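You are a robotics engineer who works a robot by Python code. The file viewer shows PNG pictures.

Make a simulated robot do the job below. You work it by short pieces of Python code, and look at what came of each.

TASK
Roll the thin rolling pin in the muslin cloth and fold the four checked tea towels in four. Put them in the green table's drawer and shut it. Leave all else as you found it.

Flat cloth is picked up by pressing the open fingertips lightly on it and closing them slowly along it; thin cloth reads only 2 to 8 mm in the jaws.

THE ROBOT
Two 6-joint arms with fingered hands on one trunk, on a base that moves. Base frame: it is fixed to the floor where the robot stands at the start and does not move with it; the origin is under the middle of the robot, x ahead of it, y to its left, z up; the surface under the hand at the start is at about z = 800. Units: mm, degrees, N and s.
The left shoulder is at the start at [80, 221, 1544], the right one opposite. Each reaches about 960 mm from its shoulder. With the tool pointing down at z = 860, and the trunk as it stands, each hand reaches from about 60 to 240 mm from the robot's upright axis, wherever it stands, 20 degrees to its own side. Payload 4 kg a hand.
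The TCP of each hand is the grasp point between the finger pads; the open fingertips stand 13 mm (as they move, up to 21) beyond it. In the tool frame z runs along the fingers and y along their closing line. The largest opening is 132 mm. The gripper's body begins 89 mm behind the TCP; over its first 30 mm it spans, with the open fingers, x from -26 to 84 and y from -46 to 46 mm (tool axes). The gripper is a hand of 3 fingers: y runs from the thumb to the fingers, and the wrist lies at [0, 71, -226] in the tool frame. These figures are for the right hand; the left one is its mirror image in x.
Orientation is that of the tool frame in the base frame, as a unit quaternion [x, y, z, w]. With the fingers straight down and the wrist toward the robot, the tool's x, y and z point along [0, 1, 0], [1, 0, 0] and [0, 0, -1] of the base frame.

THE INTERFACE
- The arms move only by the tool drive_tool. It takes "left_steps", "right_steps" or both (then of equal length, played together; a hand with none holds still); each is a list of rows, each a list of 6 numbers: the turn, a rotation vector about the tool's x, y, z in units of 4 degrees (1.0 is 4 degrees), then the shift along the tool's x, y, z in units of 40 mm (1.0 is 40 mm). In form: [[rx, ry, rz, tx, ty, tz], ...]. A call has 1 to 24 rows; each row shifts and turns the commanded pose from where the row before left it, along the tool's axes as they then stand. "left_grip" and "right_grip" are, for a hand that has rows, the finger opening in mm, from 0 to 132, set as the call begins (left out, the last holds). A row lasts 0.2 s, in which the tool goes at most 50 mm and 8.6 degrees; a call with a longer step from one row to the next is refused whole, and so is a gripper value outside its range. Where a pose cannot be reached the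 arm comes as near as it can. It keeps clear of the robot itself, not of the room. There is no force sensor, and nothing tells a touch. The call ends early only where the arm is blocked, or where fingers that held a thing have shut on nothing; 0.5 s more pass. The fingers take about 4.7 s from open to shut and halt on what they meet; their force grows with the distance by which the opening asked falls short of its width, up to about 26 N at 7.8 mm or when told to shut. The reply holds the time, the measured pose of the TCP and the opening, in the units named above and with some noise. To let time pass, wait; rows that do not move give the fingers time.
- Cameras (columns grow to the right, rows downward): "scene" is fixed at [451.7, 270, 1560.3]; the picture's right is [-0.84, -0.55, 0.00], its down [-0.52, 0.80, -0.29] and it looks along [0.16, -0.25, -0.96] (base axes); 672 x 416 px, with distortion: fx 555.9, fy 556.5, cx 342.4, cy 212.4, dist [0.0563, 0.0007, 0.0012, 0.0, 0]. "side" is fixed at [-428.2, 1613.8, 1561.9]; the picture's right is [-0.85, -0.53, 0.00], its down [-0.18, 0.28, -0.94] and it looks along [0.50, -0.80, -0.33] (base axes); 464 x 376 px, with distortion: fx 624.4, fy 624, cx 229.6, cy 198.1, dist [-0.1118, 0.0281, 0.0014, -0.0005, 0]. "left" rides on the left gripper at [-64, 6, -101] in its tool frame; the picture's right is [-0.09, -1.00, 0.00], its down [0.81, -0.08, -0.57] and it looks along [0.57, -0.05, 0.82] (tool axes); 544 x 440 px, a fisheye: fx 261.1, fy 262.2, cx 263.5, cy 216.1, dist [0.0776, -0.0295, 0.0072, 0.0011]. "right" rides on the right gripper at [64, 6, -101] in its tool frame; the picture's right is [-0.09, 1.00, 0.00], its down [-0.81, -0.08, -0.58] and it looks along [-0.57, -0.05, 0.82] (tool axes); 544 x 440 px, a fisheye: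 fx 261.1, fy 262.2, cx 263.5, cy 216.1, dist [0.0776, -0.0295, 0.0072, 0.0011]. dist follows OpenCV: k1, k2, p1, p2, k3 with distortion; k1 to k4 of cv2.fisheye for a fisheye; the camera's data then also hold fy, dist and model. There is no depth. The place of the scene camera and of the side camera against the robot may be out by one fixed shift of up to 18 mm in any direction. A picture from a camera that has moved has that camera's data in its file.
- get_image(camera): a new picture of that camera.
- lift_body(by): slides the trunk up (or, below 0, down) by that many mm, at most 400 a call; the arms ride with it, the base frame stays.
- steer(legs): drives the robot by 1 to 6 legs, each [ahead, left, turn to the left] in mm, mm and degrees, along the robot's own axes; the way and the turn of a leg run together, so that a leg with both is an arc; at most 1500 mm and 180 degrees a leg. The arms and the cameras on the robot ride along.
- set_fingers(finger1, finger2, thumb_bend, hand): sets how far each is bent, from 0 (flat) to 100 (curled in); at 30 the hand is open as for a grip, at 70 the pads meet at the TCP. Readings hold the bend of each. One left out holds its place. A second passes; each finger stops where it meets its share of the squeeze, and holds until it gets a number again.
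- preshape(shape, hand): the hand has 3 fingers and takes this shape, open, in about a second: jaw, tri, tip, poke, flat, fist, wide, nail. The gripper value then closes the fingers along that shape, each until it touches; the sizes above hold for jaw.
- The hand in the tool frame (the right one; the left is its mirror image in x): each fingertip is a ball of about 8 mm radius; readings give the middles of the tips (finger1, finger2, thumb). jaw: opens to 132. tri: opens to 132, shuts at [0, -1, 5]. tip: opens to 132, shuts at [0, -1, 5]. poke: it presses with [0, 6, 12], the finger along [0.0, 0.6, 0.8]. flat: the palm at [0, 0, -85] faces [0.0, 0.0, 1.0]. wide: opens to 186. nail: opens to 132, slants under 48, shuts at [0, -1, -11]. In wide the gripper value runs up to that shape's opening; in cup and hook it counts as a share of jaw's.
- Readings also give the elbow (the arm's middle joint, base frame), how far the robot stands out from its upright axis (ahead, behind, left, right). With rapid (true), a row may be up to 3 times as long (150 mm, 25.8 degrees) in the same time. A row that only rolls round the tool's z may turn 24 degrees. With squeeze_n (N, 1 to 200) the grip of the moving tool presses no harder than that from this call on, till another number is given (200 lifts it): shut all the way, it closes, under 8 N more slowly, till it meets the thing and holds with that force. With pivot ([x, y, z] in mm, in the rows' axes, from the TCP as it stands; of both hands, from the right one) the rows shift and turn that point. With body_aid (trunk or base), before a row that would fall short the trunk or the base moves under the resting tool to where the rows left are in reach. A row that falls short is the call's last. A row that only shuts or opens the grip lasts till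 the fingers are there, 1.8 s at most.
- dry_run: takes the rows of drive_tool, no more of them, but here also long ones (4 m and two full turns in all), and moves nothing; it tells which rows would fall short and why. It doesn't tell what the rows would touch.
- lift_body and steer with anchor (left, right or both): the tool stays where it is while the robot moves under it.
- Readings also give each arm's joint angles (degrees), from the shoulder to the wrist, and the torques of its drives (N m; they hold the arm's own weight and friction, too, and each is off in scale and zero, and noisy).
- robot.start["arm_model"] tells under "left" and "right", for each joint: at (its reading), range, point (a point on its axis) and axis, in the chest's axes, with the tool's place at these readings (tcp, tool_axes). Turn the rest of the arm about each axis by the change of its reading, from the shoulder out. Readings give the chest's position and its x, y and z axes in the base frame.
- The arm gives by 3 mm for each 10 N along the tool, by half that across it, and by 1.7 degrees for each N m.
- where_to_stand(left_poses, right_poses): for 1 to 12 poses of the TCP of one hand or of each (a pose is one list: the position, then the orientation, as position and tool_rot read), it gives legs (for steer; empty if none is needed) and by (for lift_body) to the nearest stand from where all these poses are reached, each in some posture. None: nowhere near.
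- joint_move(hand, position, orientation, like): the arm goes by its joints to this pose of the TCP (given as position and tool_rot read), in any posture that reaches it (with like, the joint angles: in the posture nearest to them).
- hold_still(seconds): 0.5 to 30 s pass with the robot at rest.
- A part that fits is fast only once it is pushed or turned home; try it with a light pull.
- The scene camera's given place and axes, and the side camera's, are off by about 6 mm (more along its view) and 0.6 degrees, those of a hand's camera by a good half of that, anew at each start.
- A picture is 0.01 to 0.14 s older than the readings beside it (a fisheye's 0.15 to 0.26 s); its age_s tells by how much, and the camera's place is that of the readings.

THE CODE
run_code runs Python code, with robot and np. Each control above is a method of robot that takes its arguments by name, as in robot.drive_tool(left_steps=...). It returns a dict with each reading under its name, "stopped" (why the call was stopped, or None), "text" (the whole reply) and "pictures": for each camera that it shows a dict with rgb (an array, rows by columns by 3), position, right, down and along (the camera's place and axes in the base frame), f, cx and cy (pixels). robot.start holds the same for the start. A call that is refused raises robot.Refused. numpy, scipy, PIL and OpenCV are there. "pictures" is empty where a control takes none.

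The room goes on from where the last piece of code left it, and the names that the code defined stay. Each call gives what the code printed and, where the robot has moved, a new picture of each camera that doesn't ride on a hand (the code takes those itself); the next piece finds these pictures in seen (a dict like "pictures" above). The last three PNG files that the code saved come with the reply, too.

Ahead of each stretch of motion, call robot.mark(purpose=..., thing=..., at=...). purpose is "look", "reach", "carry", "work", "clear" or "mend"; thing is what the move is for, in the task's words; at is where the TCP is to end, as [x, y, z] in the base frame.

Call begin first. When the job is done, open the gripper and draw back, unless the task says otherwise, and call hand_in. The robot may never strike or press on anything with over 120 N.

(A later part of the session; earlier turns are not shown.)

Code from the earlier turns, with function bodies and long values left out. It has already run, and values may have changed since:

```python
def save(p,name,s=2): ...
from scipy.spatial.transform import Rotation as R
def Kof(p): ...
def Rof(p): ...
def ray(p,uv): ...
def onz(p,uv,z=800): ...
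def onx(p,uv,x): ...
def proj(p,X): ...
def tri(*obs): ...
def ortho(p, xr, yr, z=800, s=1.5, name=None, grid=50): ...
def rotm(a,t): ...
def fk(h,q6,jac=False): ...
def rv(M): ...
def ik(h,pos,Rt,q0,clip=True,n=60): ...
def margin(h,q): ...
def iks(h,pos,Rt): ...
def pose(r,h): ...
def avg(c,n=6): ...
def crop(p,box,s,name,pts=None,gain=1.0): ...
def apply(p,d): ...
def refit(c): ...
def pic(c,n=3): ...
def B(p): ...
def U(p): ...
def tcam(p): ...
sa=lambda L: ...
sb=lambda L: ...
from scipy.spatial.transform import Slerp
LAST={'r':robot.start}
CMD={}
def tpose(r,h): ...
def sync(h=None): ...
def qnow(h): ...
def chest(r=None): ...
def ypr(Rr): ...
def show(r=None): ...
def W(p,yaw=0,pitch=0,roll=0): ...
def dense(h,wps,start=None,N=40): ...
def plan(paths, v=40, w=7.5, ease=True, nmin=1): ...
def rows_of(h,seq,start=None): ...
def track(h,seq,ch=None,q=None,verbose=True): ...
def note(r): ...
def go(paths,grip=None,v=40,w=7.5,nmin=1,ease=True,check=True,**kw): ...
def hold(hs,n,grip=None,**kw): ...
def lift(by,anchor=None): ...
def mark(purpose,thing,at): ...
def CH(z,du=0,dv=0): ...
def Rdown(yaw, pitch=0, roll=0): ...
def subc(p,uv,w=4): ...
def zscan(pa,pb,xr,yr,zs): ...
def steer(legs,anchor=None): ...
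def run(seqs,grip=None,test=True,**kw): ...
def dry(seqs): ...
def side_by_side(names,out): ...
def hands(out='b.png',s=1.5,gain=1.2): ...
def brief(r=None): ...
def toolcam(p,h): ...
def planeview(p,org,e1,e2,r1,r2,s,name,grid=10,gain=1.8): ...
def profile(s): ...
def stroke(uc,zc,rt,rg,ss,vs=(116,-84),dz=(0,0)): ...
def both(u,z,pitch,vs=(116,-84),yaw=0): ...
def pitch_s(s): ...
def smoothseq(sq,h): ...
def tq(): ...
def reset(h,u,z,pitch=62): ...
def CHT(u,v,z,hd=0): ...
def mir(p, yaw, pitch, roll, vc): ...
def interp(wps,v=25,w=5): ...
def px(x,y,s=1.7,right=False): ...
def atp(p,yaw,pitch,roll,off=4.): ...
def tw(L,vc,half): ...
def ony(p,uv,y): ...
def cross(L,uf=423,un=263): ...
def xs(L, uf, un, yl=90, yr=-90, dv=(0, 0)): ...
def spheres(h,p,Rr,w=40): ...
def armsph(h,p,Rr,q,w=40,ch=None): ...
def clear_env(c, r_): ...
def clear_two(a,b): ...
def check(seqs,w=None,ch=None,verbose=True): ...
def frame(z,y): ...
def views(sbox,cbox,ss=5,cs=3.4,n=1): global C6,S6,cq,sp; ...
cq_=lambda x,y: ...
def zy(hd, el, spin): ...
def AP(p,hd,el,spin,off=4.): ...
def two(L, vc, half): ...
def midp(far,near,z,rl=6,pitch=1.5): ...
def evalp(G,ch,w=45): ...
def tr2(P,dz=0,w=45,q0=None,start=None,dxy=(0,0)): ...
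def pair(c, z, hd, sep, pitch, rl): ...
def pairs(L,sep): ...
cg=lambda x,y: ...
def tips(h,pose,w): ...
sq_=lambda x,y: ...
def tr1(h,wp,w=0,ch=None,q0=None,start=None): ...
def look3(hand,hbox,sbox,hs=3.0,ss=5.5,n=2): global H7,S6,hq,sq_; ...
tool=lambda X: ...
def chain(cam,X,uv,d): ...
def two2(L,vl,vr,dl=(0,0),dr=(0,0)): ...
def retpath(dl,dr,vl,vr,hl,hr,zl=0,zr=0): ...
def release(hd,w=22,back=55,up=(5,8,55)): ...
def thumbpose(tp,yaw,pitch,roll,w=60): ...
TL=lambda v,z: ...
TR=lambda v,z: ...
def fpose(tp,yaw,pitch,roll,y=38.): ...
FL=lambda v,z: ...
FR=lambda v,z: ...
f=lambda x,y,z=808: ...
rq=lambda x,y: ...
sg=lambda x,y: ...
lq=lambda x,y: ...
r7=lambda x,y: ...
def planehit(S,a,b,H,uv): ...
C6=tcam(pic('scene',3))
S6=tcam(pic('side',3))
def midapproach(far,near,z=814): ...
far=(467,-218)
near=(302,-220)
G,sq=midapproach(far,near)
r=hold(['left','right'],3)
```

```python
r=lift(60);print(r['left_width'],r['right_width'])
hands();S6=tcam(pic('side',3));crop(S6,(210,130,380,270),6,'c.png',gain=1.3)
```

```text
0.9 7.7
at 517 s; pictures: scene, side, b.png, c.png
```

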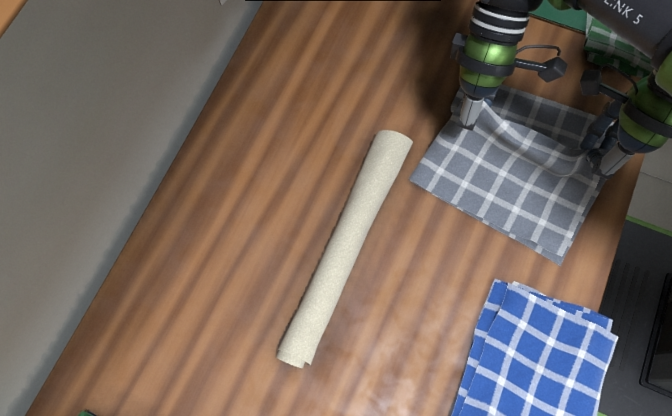

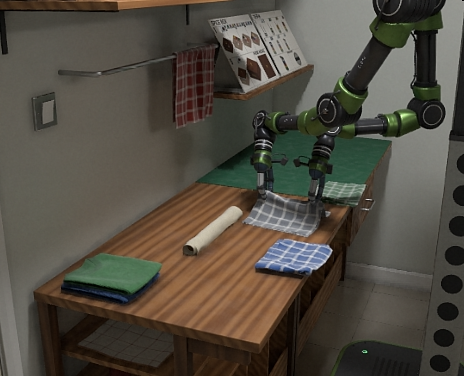

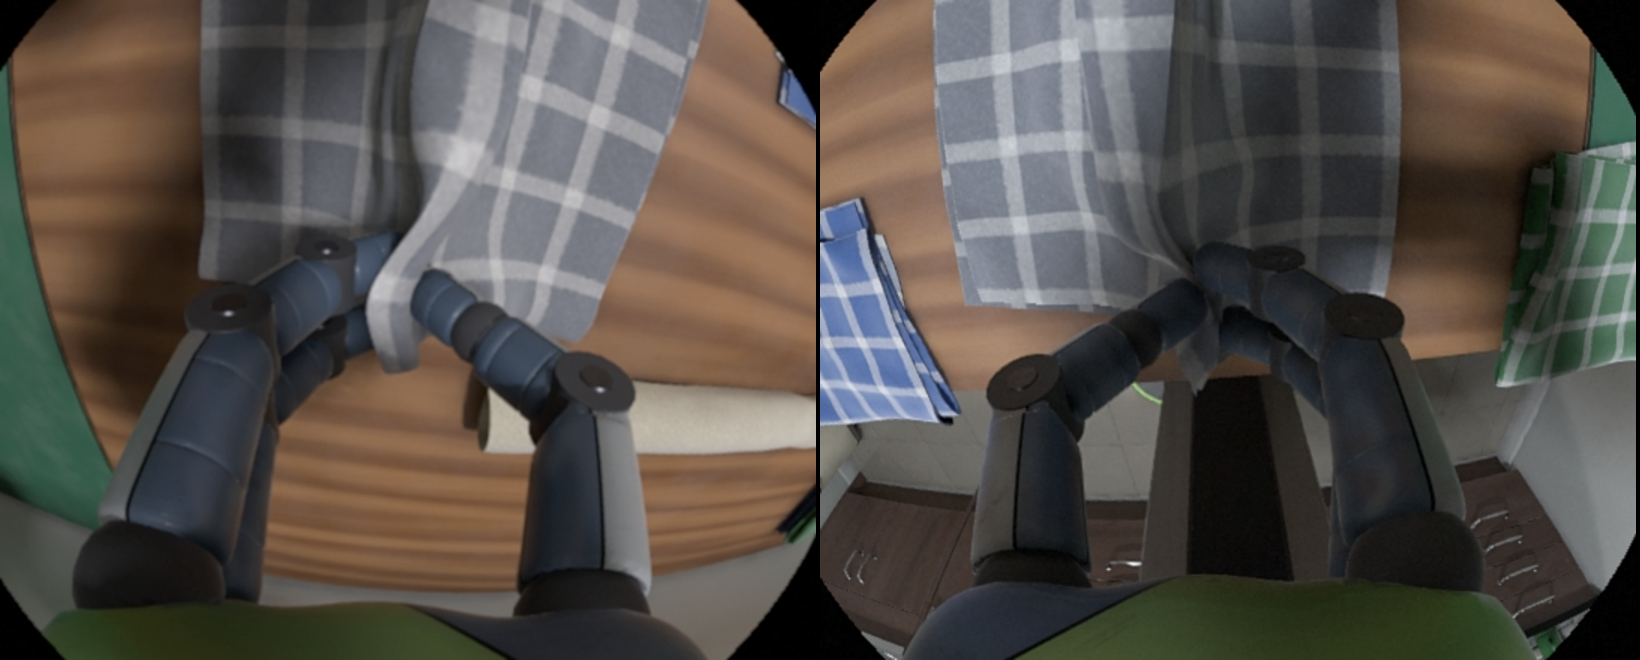

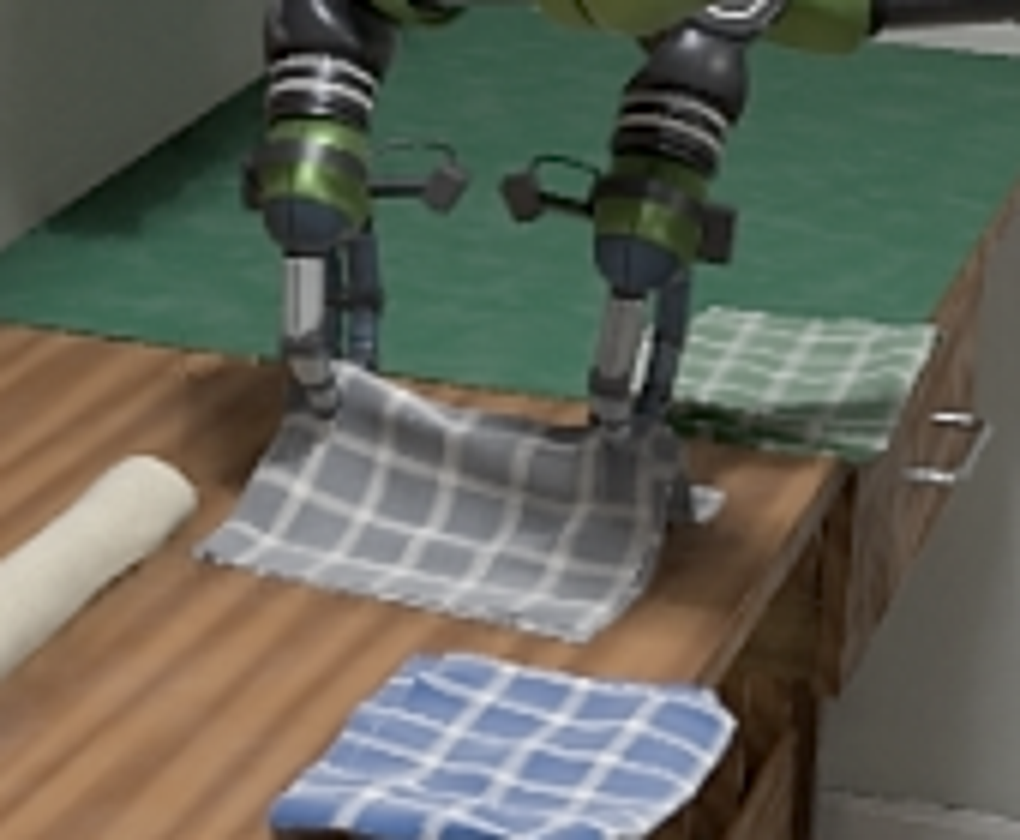

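```python
mark('carry','grey checked tea towel',(460,-136,990))
r=lift(65);print(r['left_width'],r['right_width'],chest()[0])
v=-219
P=pairs([(345,v,990,-76,22,8),(385,v,995,-40,40,10),(462,v,990,0,50,10)],166)
sq=plan(P,30,7,True,1);check(sq,{'left':0,'right':8});print(dry(sq),len(sq['left']))
print([round(float(np.linalg.norm((a[0]+4*a[1][:,2])-(b[0]+4*b[1][:,2])))) for a,b in zip(sq['left'],sq['right'])])
S6=tcam(pic('side',3));crop(S6,(210,130,380,270),6,'c.png',gain=1.3)
```

```text
0.9 7.7 [ -38.7 -218.7 1584.9]
{'left': {'err': 0.2, 'marg': 2, 'step': 12, 'env': 135, 'qend': [-18, -10, 103, 4, -82, 11]}, 'right': {'err': 0.0, 'marg': 26, 'step': 11, 'env': 135, 'qend': [-18, -10, 103, 4, -82, 11]}, 'two': 14}
[] 17
[165, 165, 165, 166, 167, 167, 167, 166, 166, 166, 165, 164, 163, 163, 164, 165, 166]
at 518 s; pictures: scene, side, c.png
```

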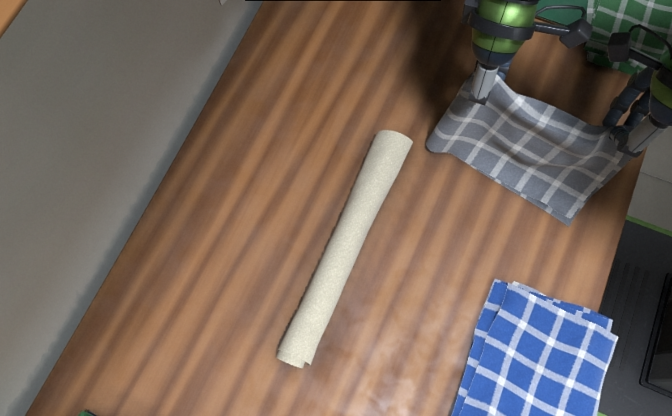

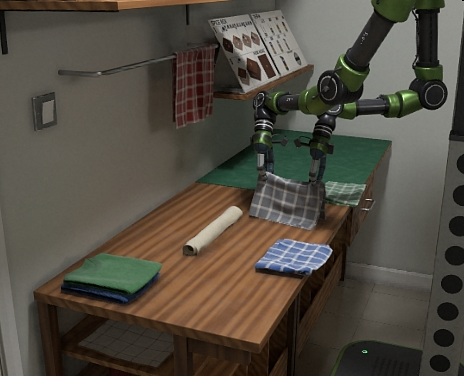

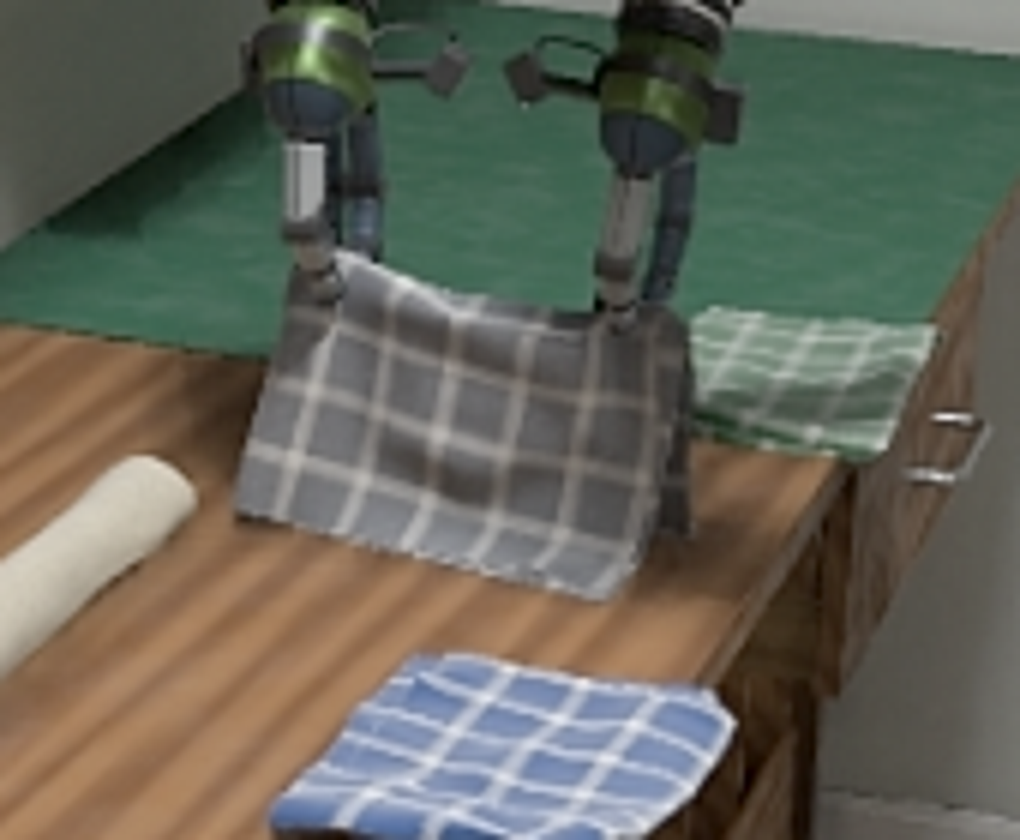

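```python
P=pairs([(345,v,995,-76,22,8),(385,v,1002,-40,40,10),(462,v,995,0,50,10)],168)
sq=plan(P,30,7,True,1);check(sq,{'left':0,'right':8})
r=run(sq);print(r['left_width'],r['right_width'])
hands();views((220,110,340,230),(380,0,672,220),ss=7,cs=3.2,n=2)
```

```text
{'left': {'err': 0.2, 'marg': 2, 'step': 13, 'env': 136, 'qend': [-18, -11, 104, 4, -82, 11]}, 'right': {'err': 0.0, 'marg': 25, 'step': 11, 'env': 136, 'qend': [-18, -10, 104, 4, -82, 11]}, 'two': 14}
0.7 7.1
at 523 s; pictures: scene, side, b.png, c.png
```

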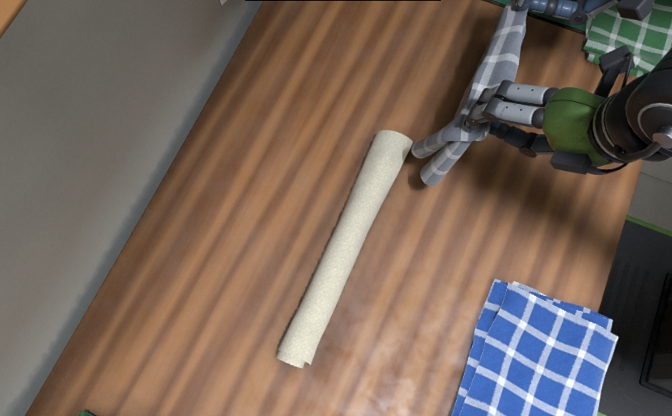

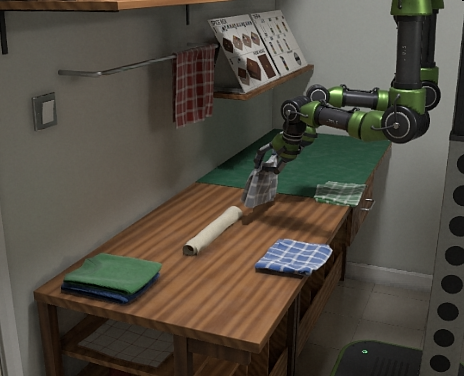

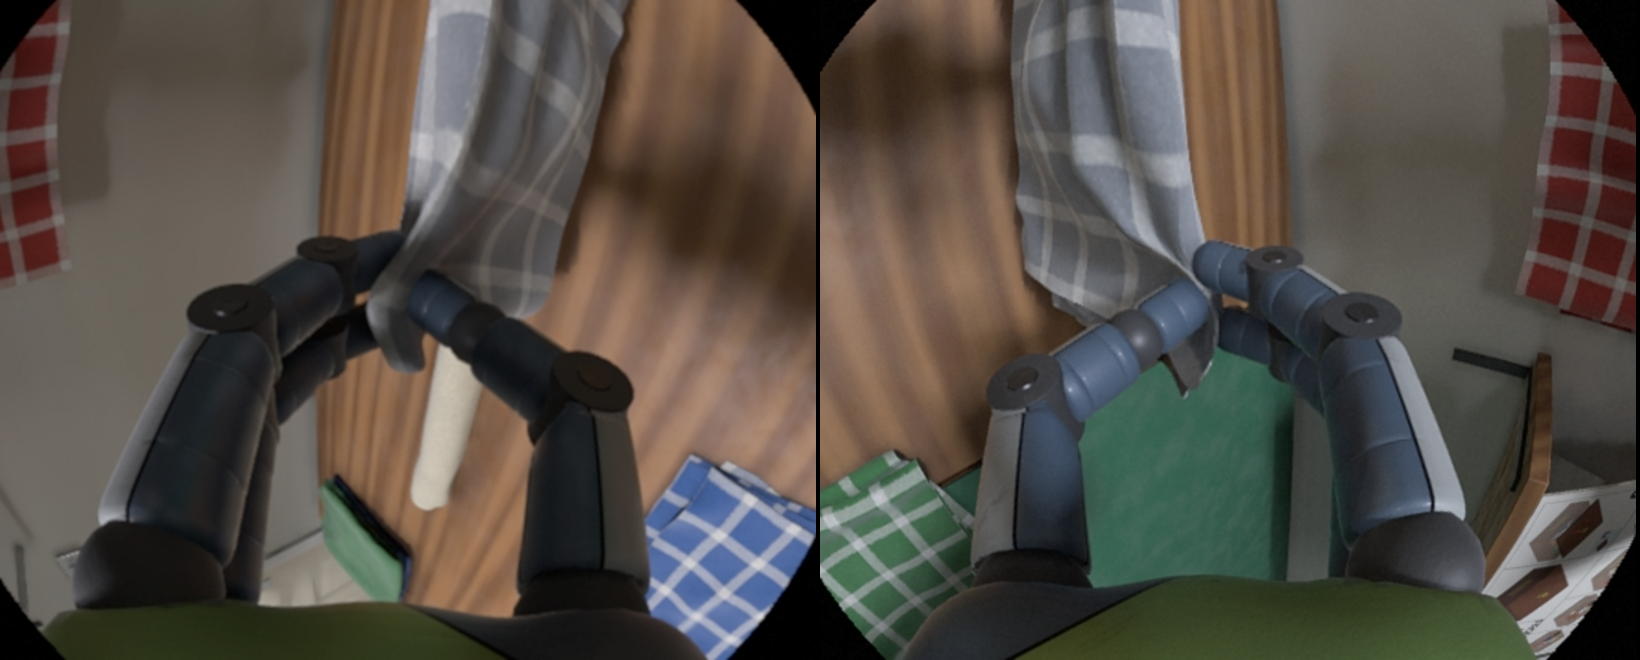

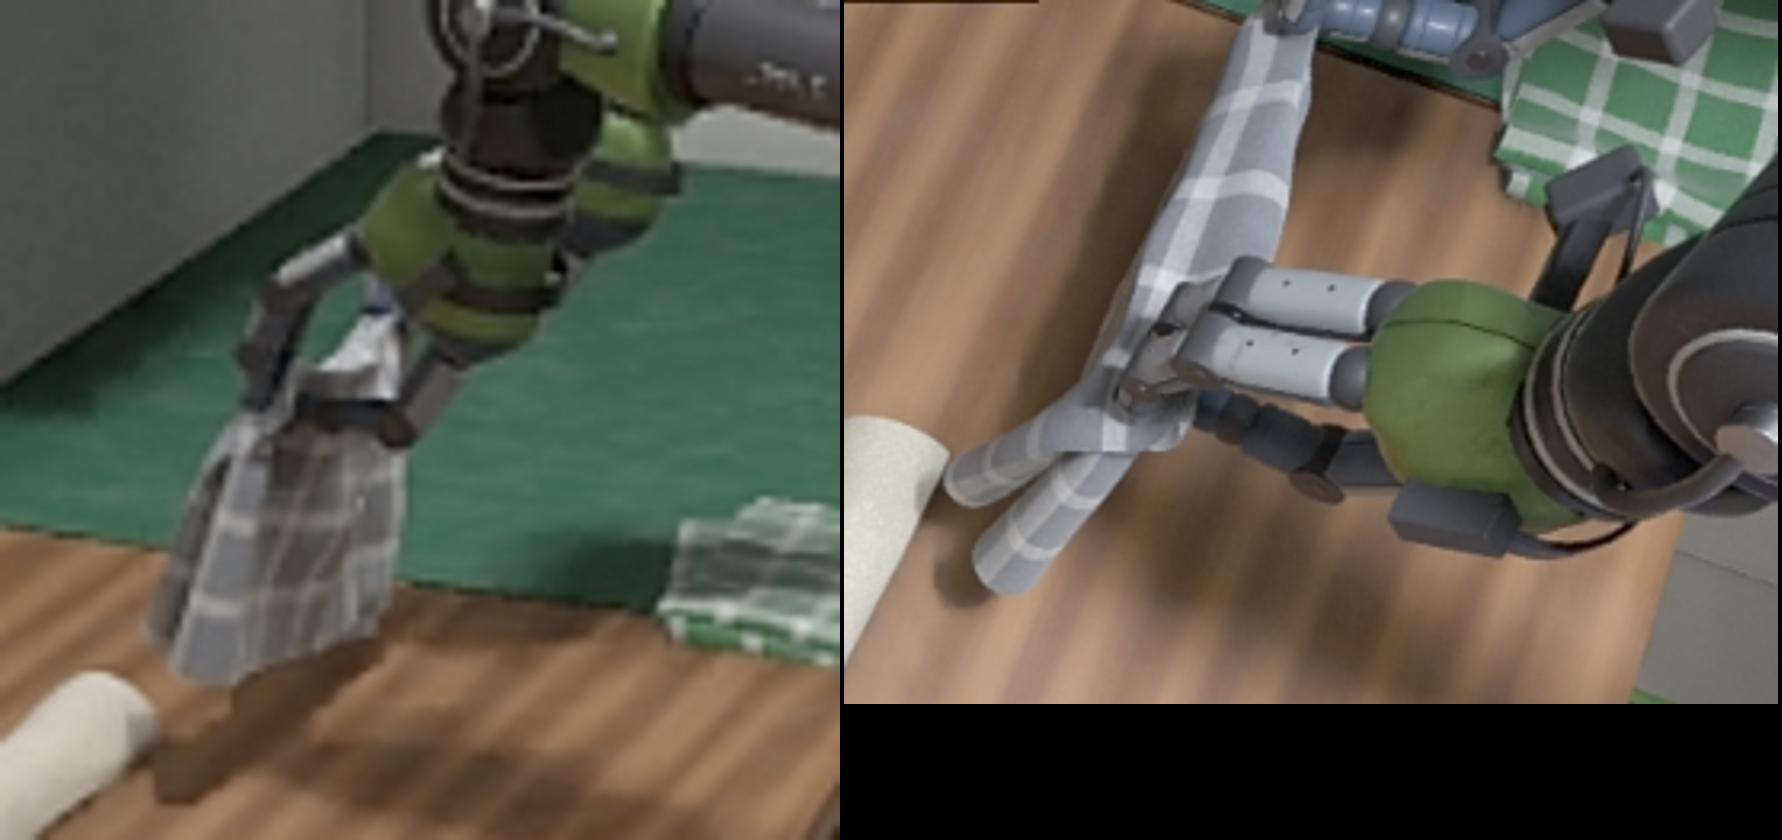

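```python
vc=-800
mark('carry','grey checked tea towel',(216,vc+84,829))
steer([[-62,-581,0]]);c,Rc=chest();print(c,np.degrees(np.arctan2(Rc[1,0],Rc[0,0])),CMD['left'][0],CMD['right'][0])
a,b=hands()
print(LAST['r']['left_width'],LAST['r']['right_width'])
ortho(a,(100,520),(-1000,-560),802,2,'a.png');ortho(b,(100,520),(-1000,-560),802,2,'c.png')
```

```text
[-103.5 -796.  1584.9] -0.27362545692862894 [ 397.7 -714.2  996.2] [ 397.5 -882.7  996.2]
0.7 7.1
at 527 s; pictures: scene, side, b.png, a.png, c.png
```

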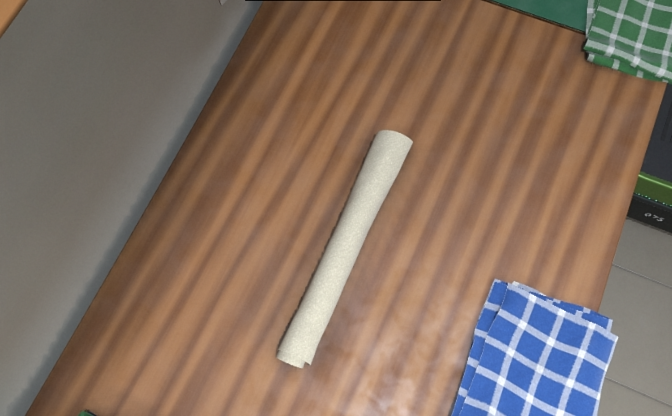

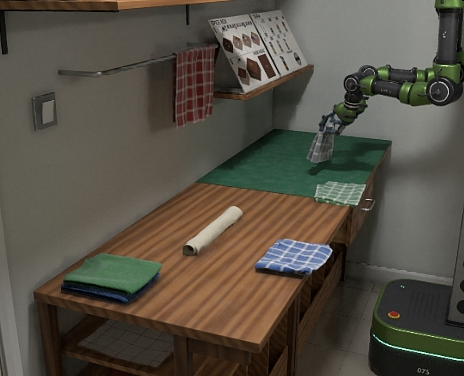

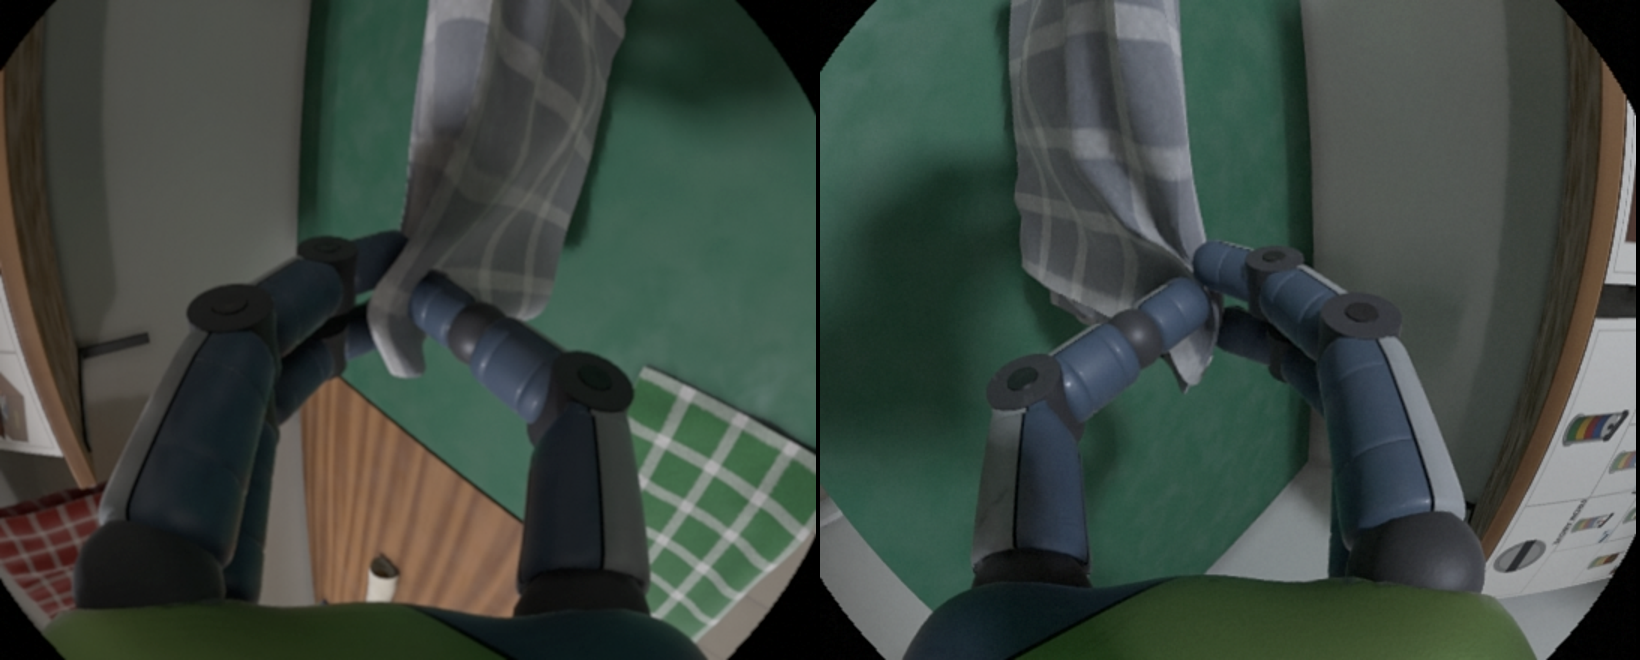

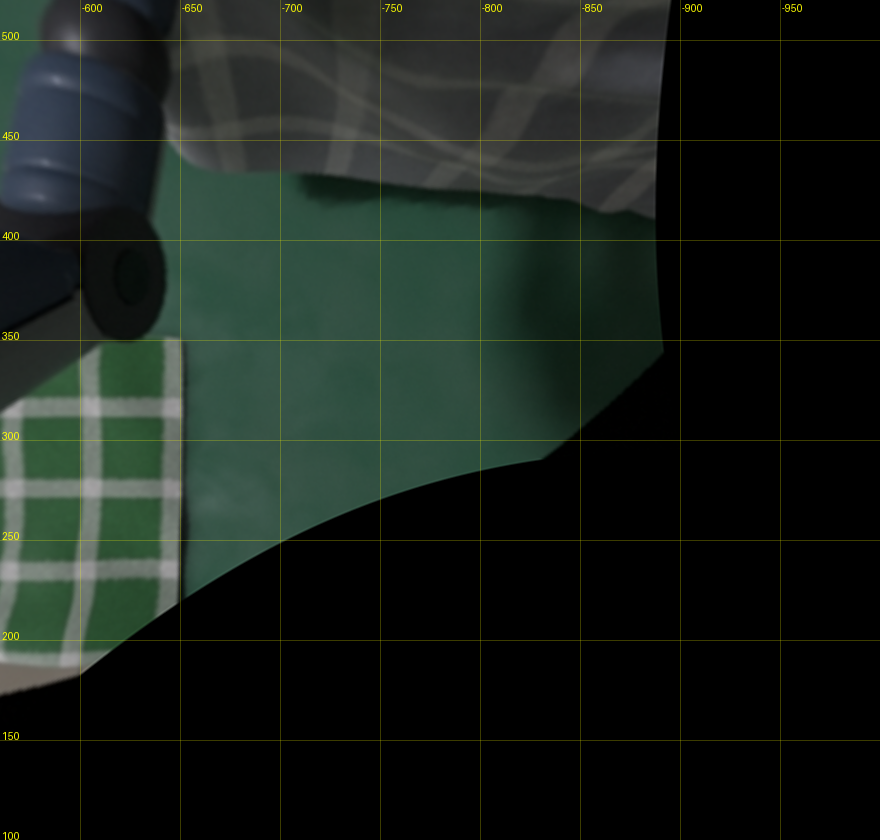

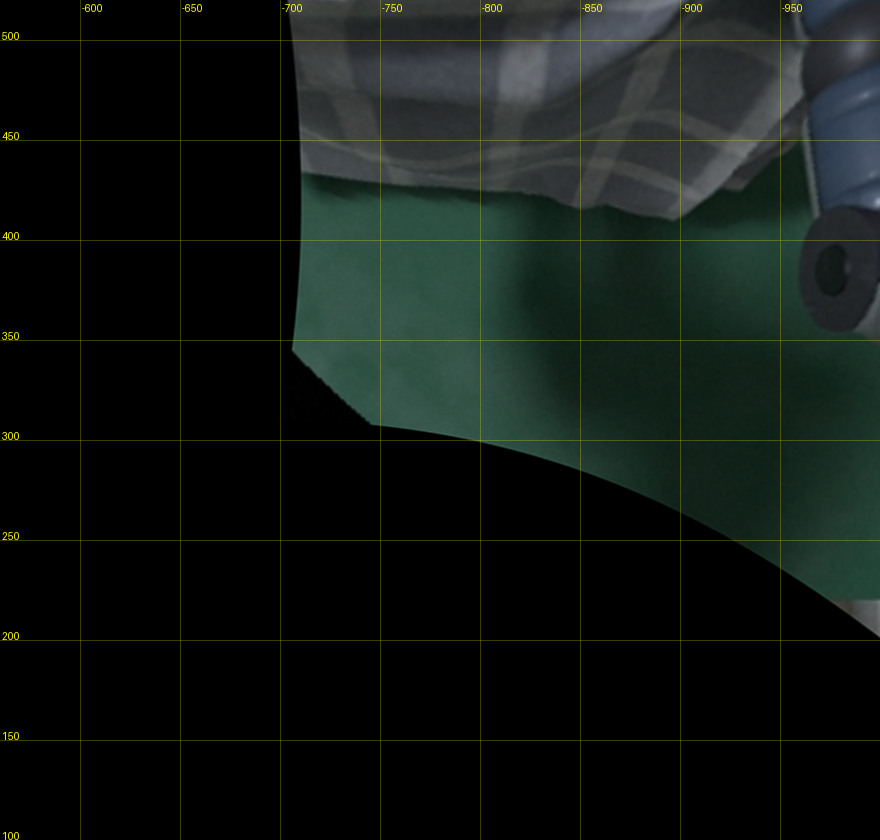

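```python
P=pairs([(400,vc,965,0,52,10),(388,vc,942,0,52,10),(341,vc,922,0,53,10),(283,vc,882,0,54,10),(241,vc,847,0,57,10),(219,vc,829,0,60,10)],168)
sq=plan(P,24,7,True,1);check(sq,{'left':0,'right':7})
r=run(sq);print(r['left_width'],r['right_width'])
a,b=hands();S6=tcam(pic('side',4));crop(S6,(290,120,410,230),8,'c.png',gain=1.4)
```

```text
{'left': {'err': 0.0, 'marg': 36, 'step': 9, 'env': 12, 'qend': [-49, -26, 81, -16, -38, 53]}, 'right': {'err': 0.0, 'marg': 36, 'step': 8, 'env': 10, 'qend': [-47, -26, 81, -15, -37, 50]}, 'two': 35}
0.9 7.1
at 530 s; pictures: scene, side, b.png, c.png
```

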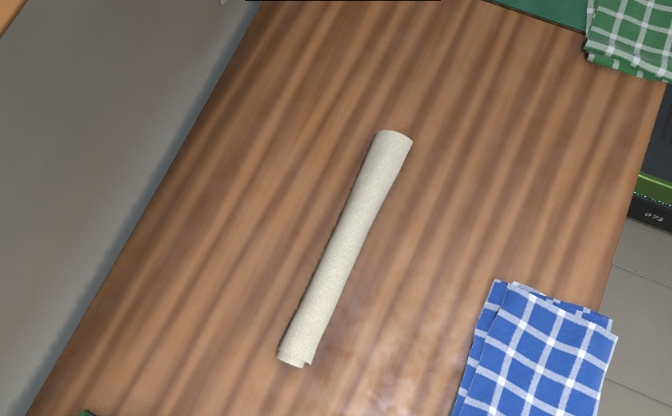

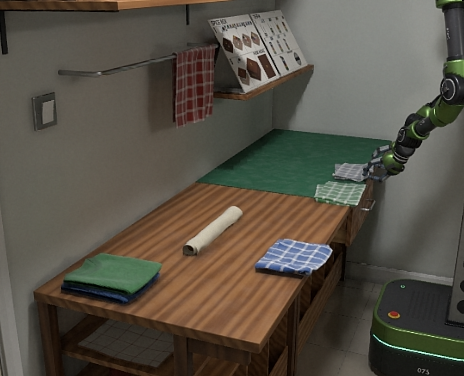

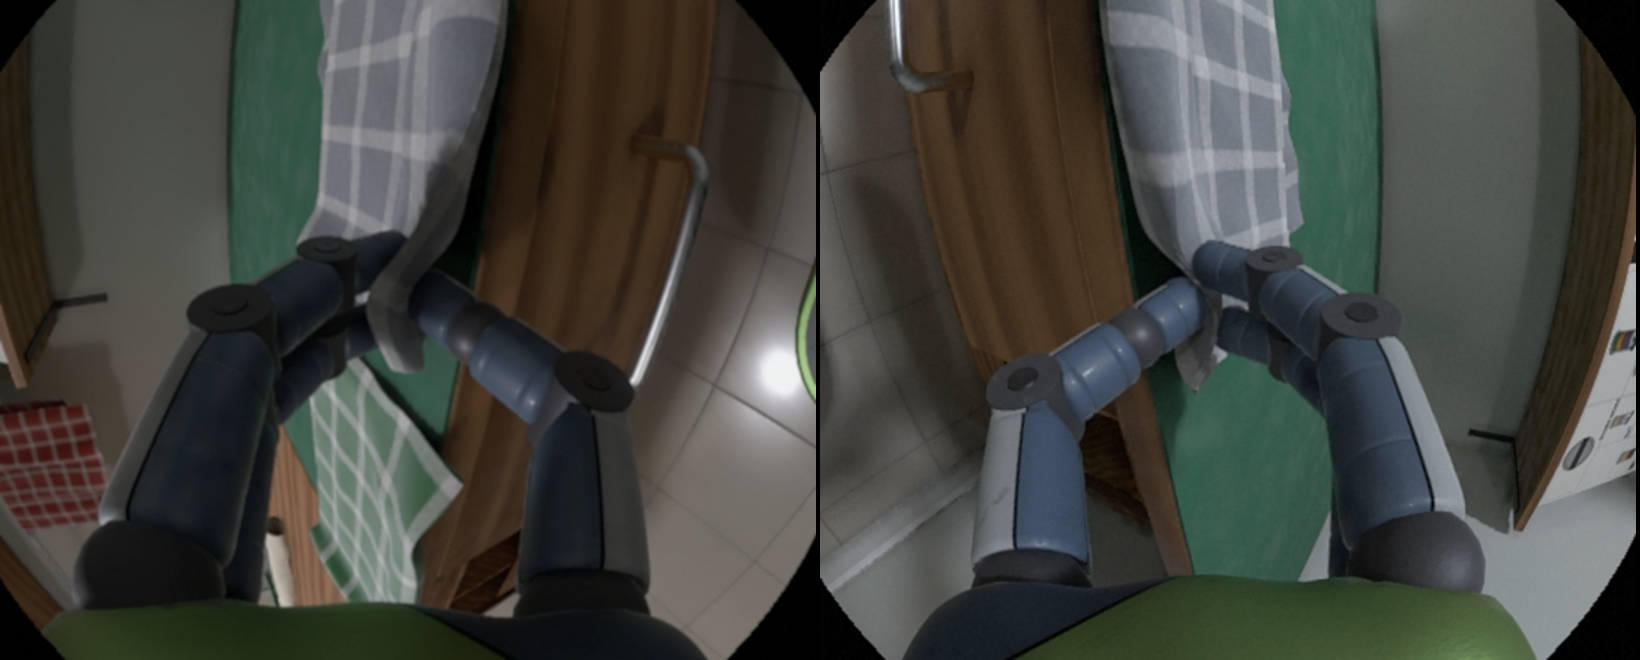

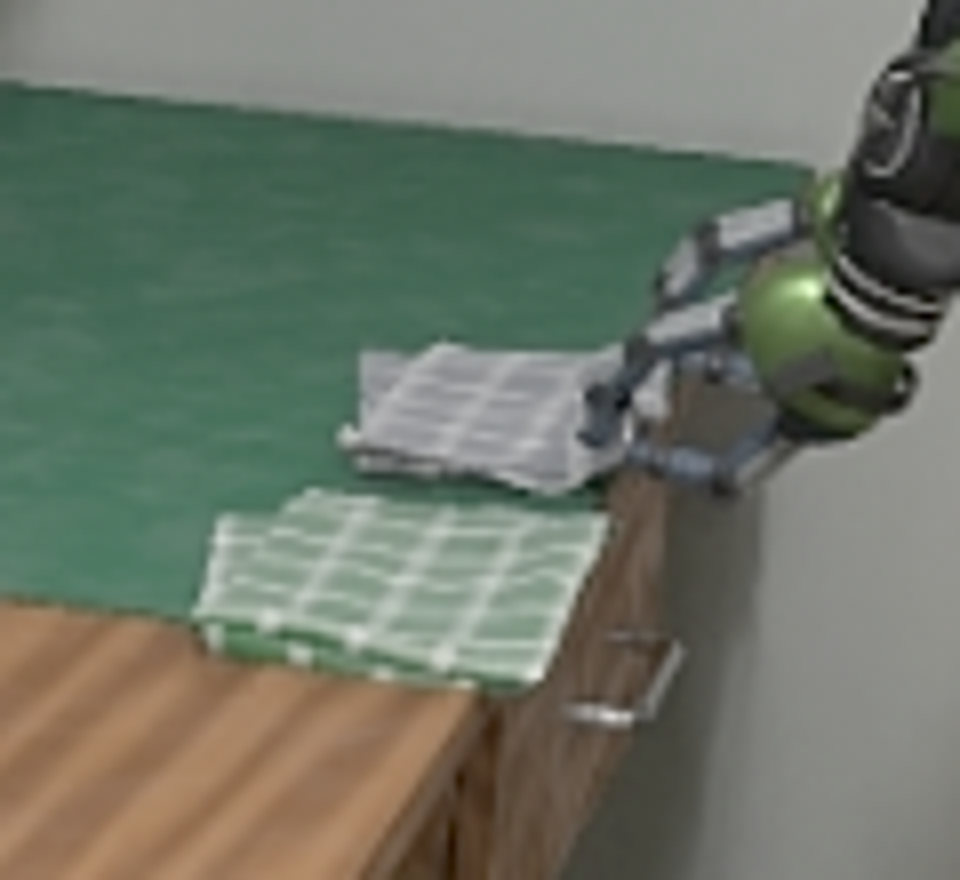

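```python
DRW1=(a,b)
mark('clear','grey checked tea towel',CMD['left'][0]+np.array([-70,0,40]))
hold(['left','right'],4,{'left':30,'right':30})
P={h:[(CMD[h][0]+np.array(d),CMD[h][1]) for d in((-30,0,-2),(-58,0,14),(-70,0,45))] for h in('left','right')}
sq=plan(P,20,7,True,1);check(sq,{'left':30,'right':30})
run(sq)
a,b=hands();DRW2=(a,b);S6=tcam(pic('side',4));crop(S6,(290,120,410,230),8,'c.png',gain=1.4)
A=ortho(a,(120,420),(-960,-620),808,2.4,'l.png');Bb=ortho(b,(120,420),(-960,-620),808,2.4,'r.png');side_by_side(['l.png','r.png'],'a.png')
```

```text
{'left': {'err': 0.2, 'marg': 27, 'step': 9, 'env': 13, 'qend': [-80, -34, 94, -23, -51, 86]}, 'right': {'err': 0.2, 'marg': 28, 'step': 9, 'env': 13, 'qend': [-79, -34, 94, -23, -50, 84]}, 'two': 35}
at 534 s; pictures: scene, side, b.png, c.png, a.png
```

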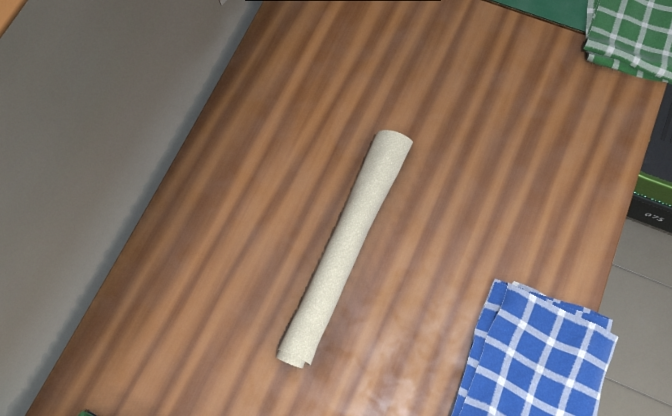

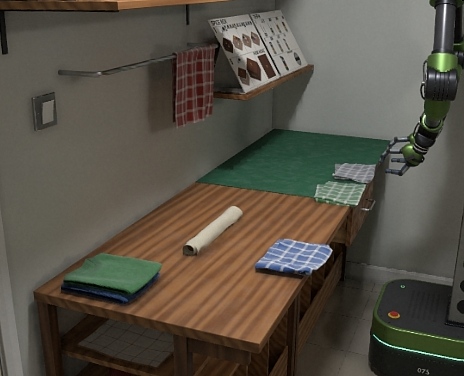

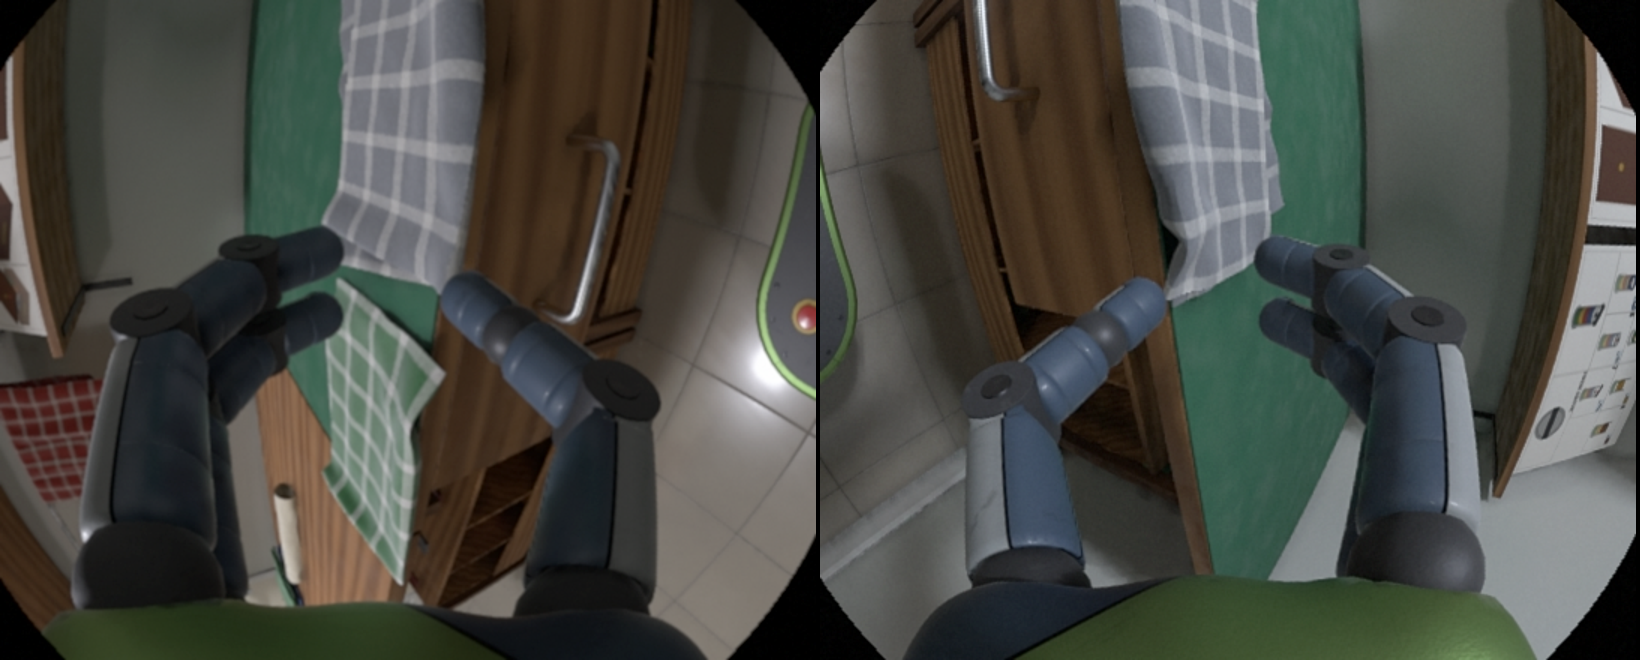

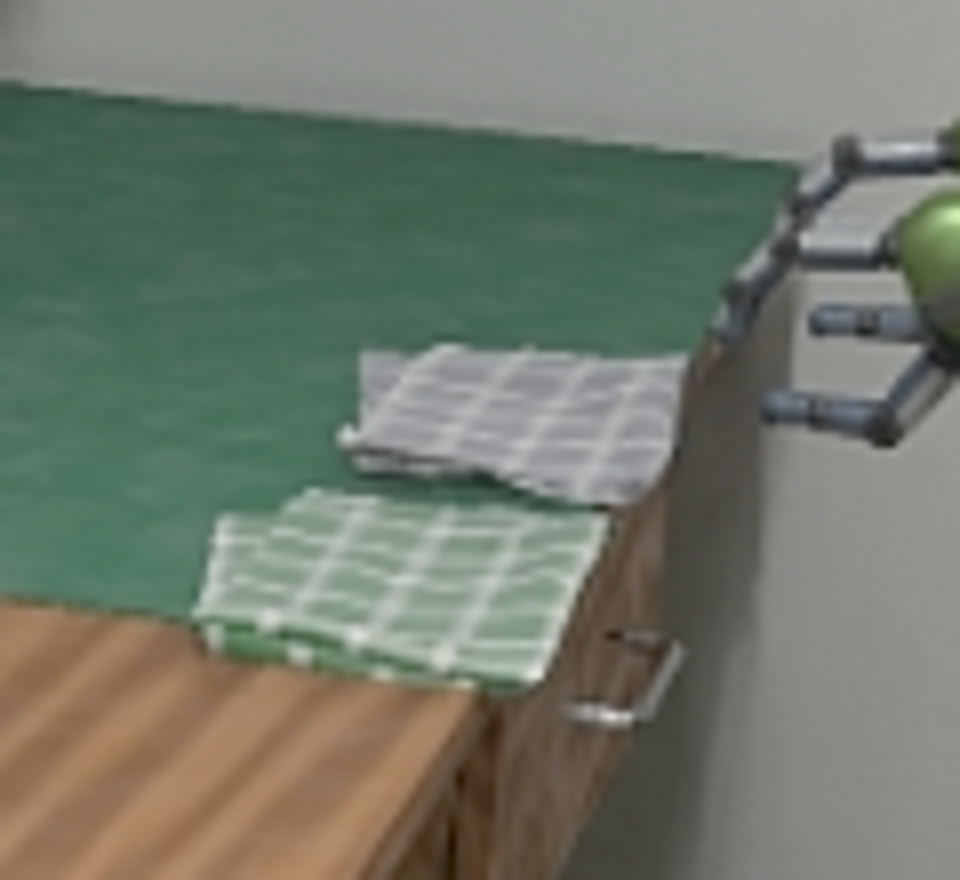

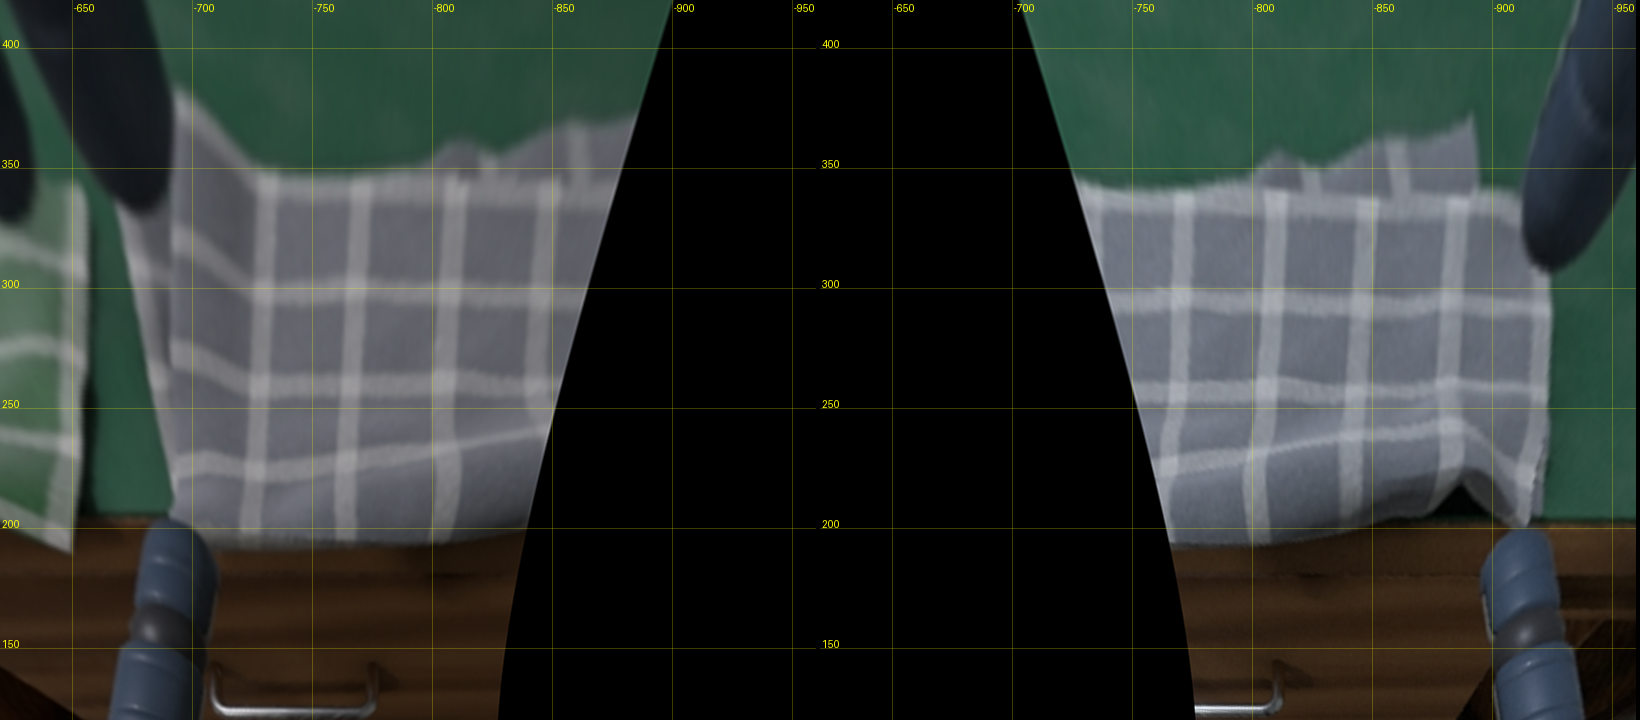

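```python
a,b=DRW2;a1,b1=DRW1
L=lambda x,y:px(x,y,1.5);Rr_=lambda x,y:px(x,y,1.5,True)
print('handle corner R',tri((a,L(610,152)),(b,Rr_(995,91)),(a1,L(697,158)),(b1,Rr_(903,80))))
print('handle foot R',tri((a,L(578,139)),(b,Rr_(1030,93)),(a1,L(640,143)),(b1,Rr_(966,79))))
print('handle corner L',onx(a,L(574,315),180),tri((a,L(574,315)),(S6,(290+640/8-.5,120+715/8-.5))))
print('handle foot L',onx(a,L(535,305),217))
print('front right-bottom',onx(b,Rr_(1014,303),217),'right-top?',onx(b,Rr_(1135,325),217),onx(b1,Rr_(1115,415),217),onx(b1,Rr_(972,345),217))
print('left bottom',onx(a,L(553,437),217),onx(a,L(440,492),217))
crop(a,(260,0,480,400),3,'l.png',gain=2.2);crop(b,(40,0,260,400),3,'r.png',gain=2.2);side_by_side(['l.png','r.png'],'a.png')
crop(S6,(160,35,230,140),9,'c.png',gain=1.4)
```

```text
handle corner R (array([ 186.9, -783.2,  701.2]), [1.8, 1.9, 1.3, 0.8])
handle foot R (array([ 216.5, -786.1,  699.4]), [3.2, 1.1, 0.1, 2.7])
handle corner L [[ 180.  -674.5  709.7]] (array([ 183.9, -672. ,  703.2]), [0.2, 0.2])
handle foot L [[ 217.  -666.   704.7]]
front right-bottom [[ 217.  -947.   611.3]] right-top? [[ 217.  -943.7  764.5]] [[ 217.  -950.9  768. ]] [[ 217.  -943.3  622.3]]
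left bottom [[ 217.  -497.5  605.6]] [[ 217.  -498.8  762.7]]
at 534 s; pictures: a.png, c.png
```

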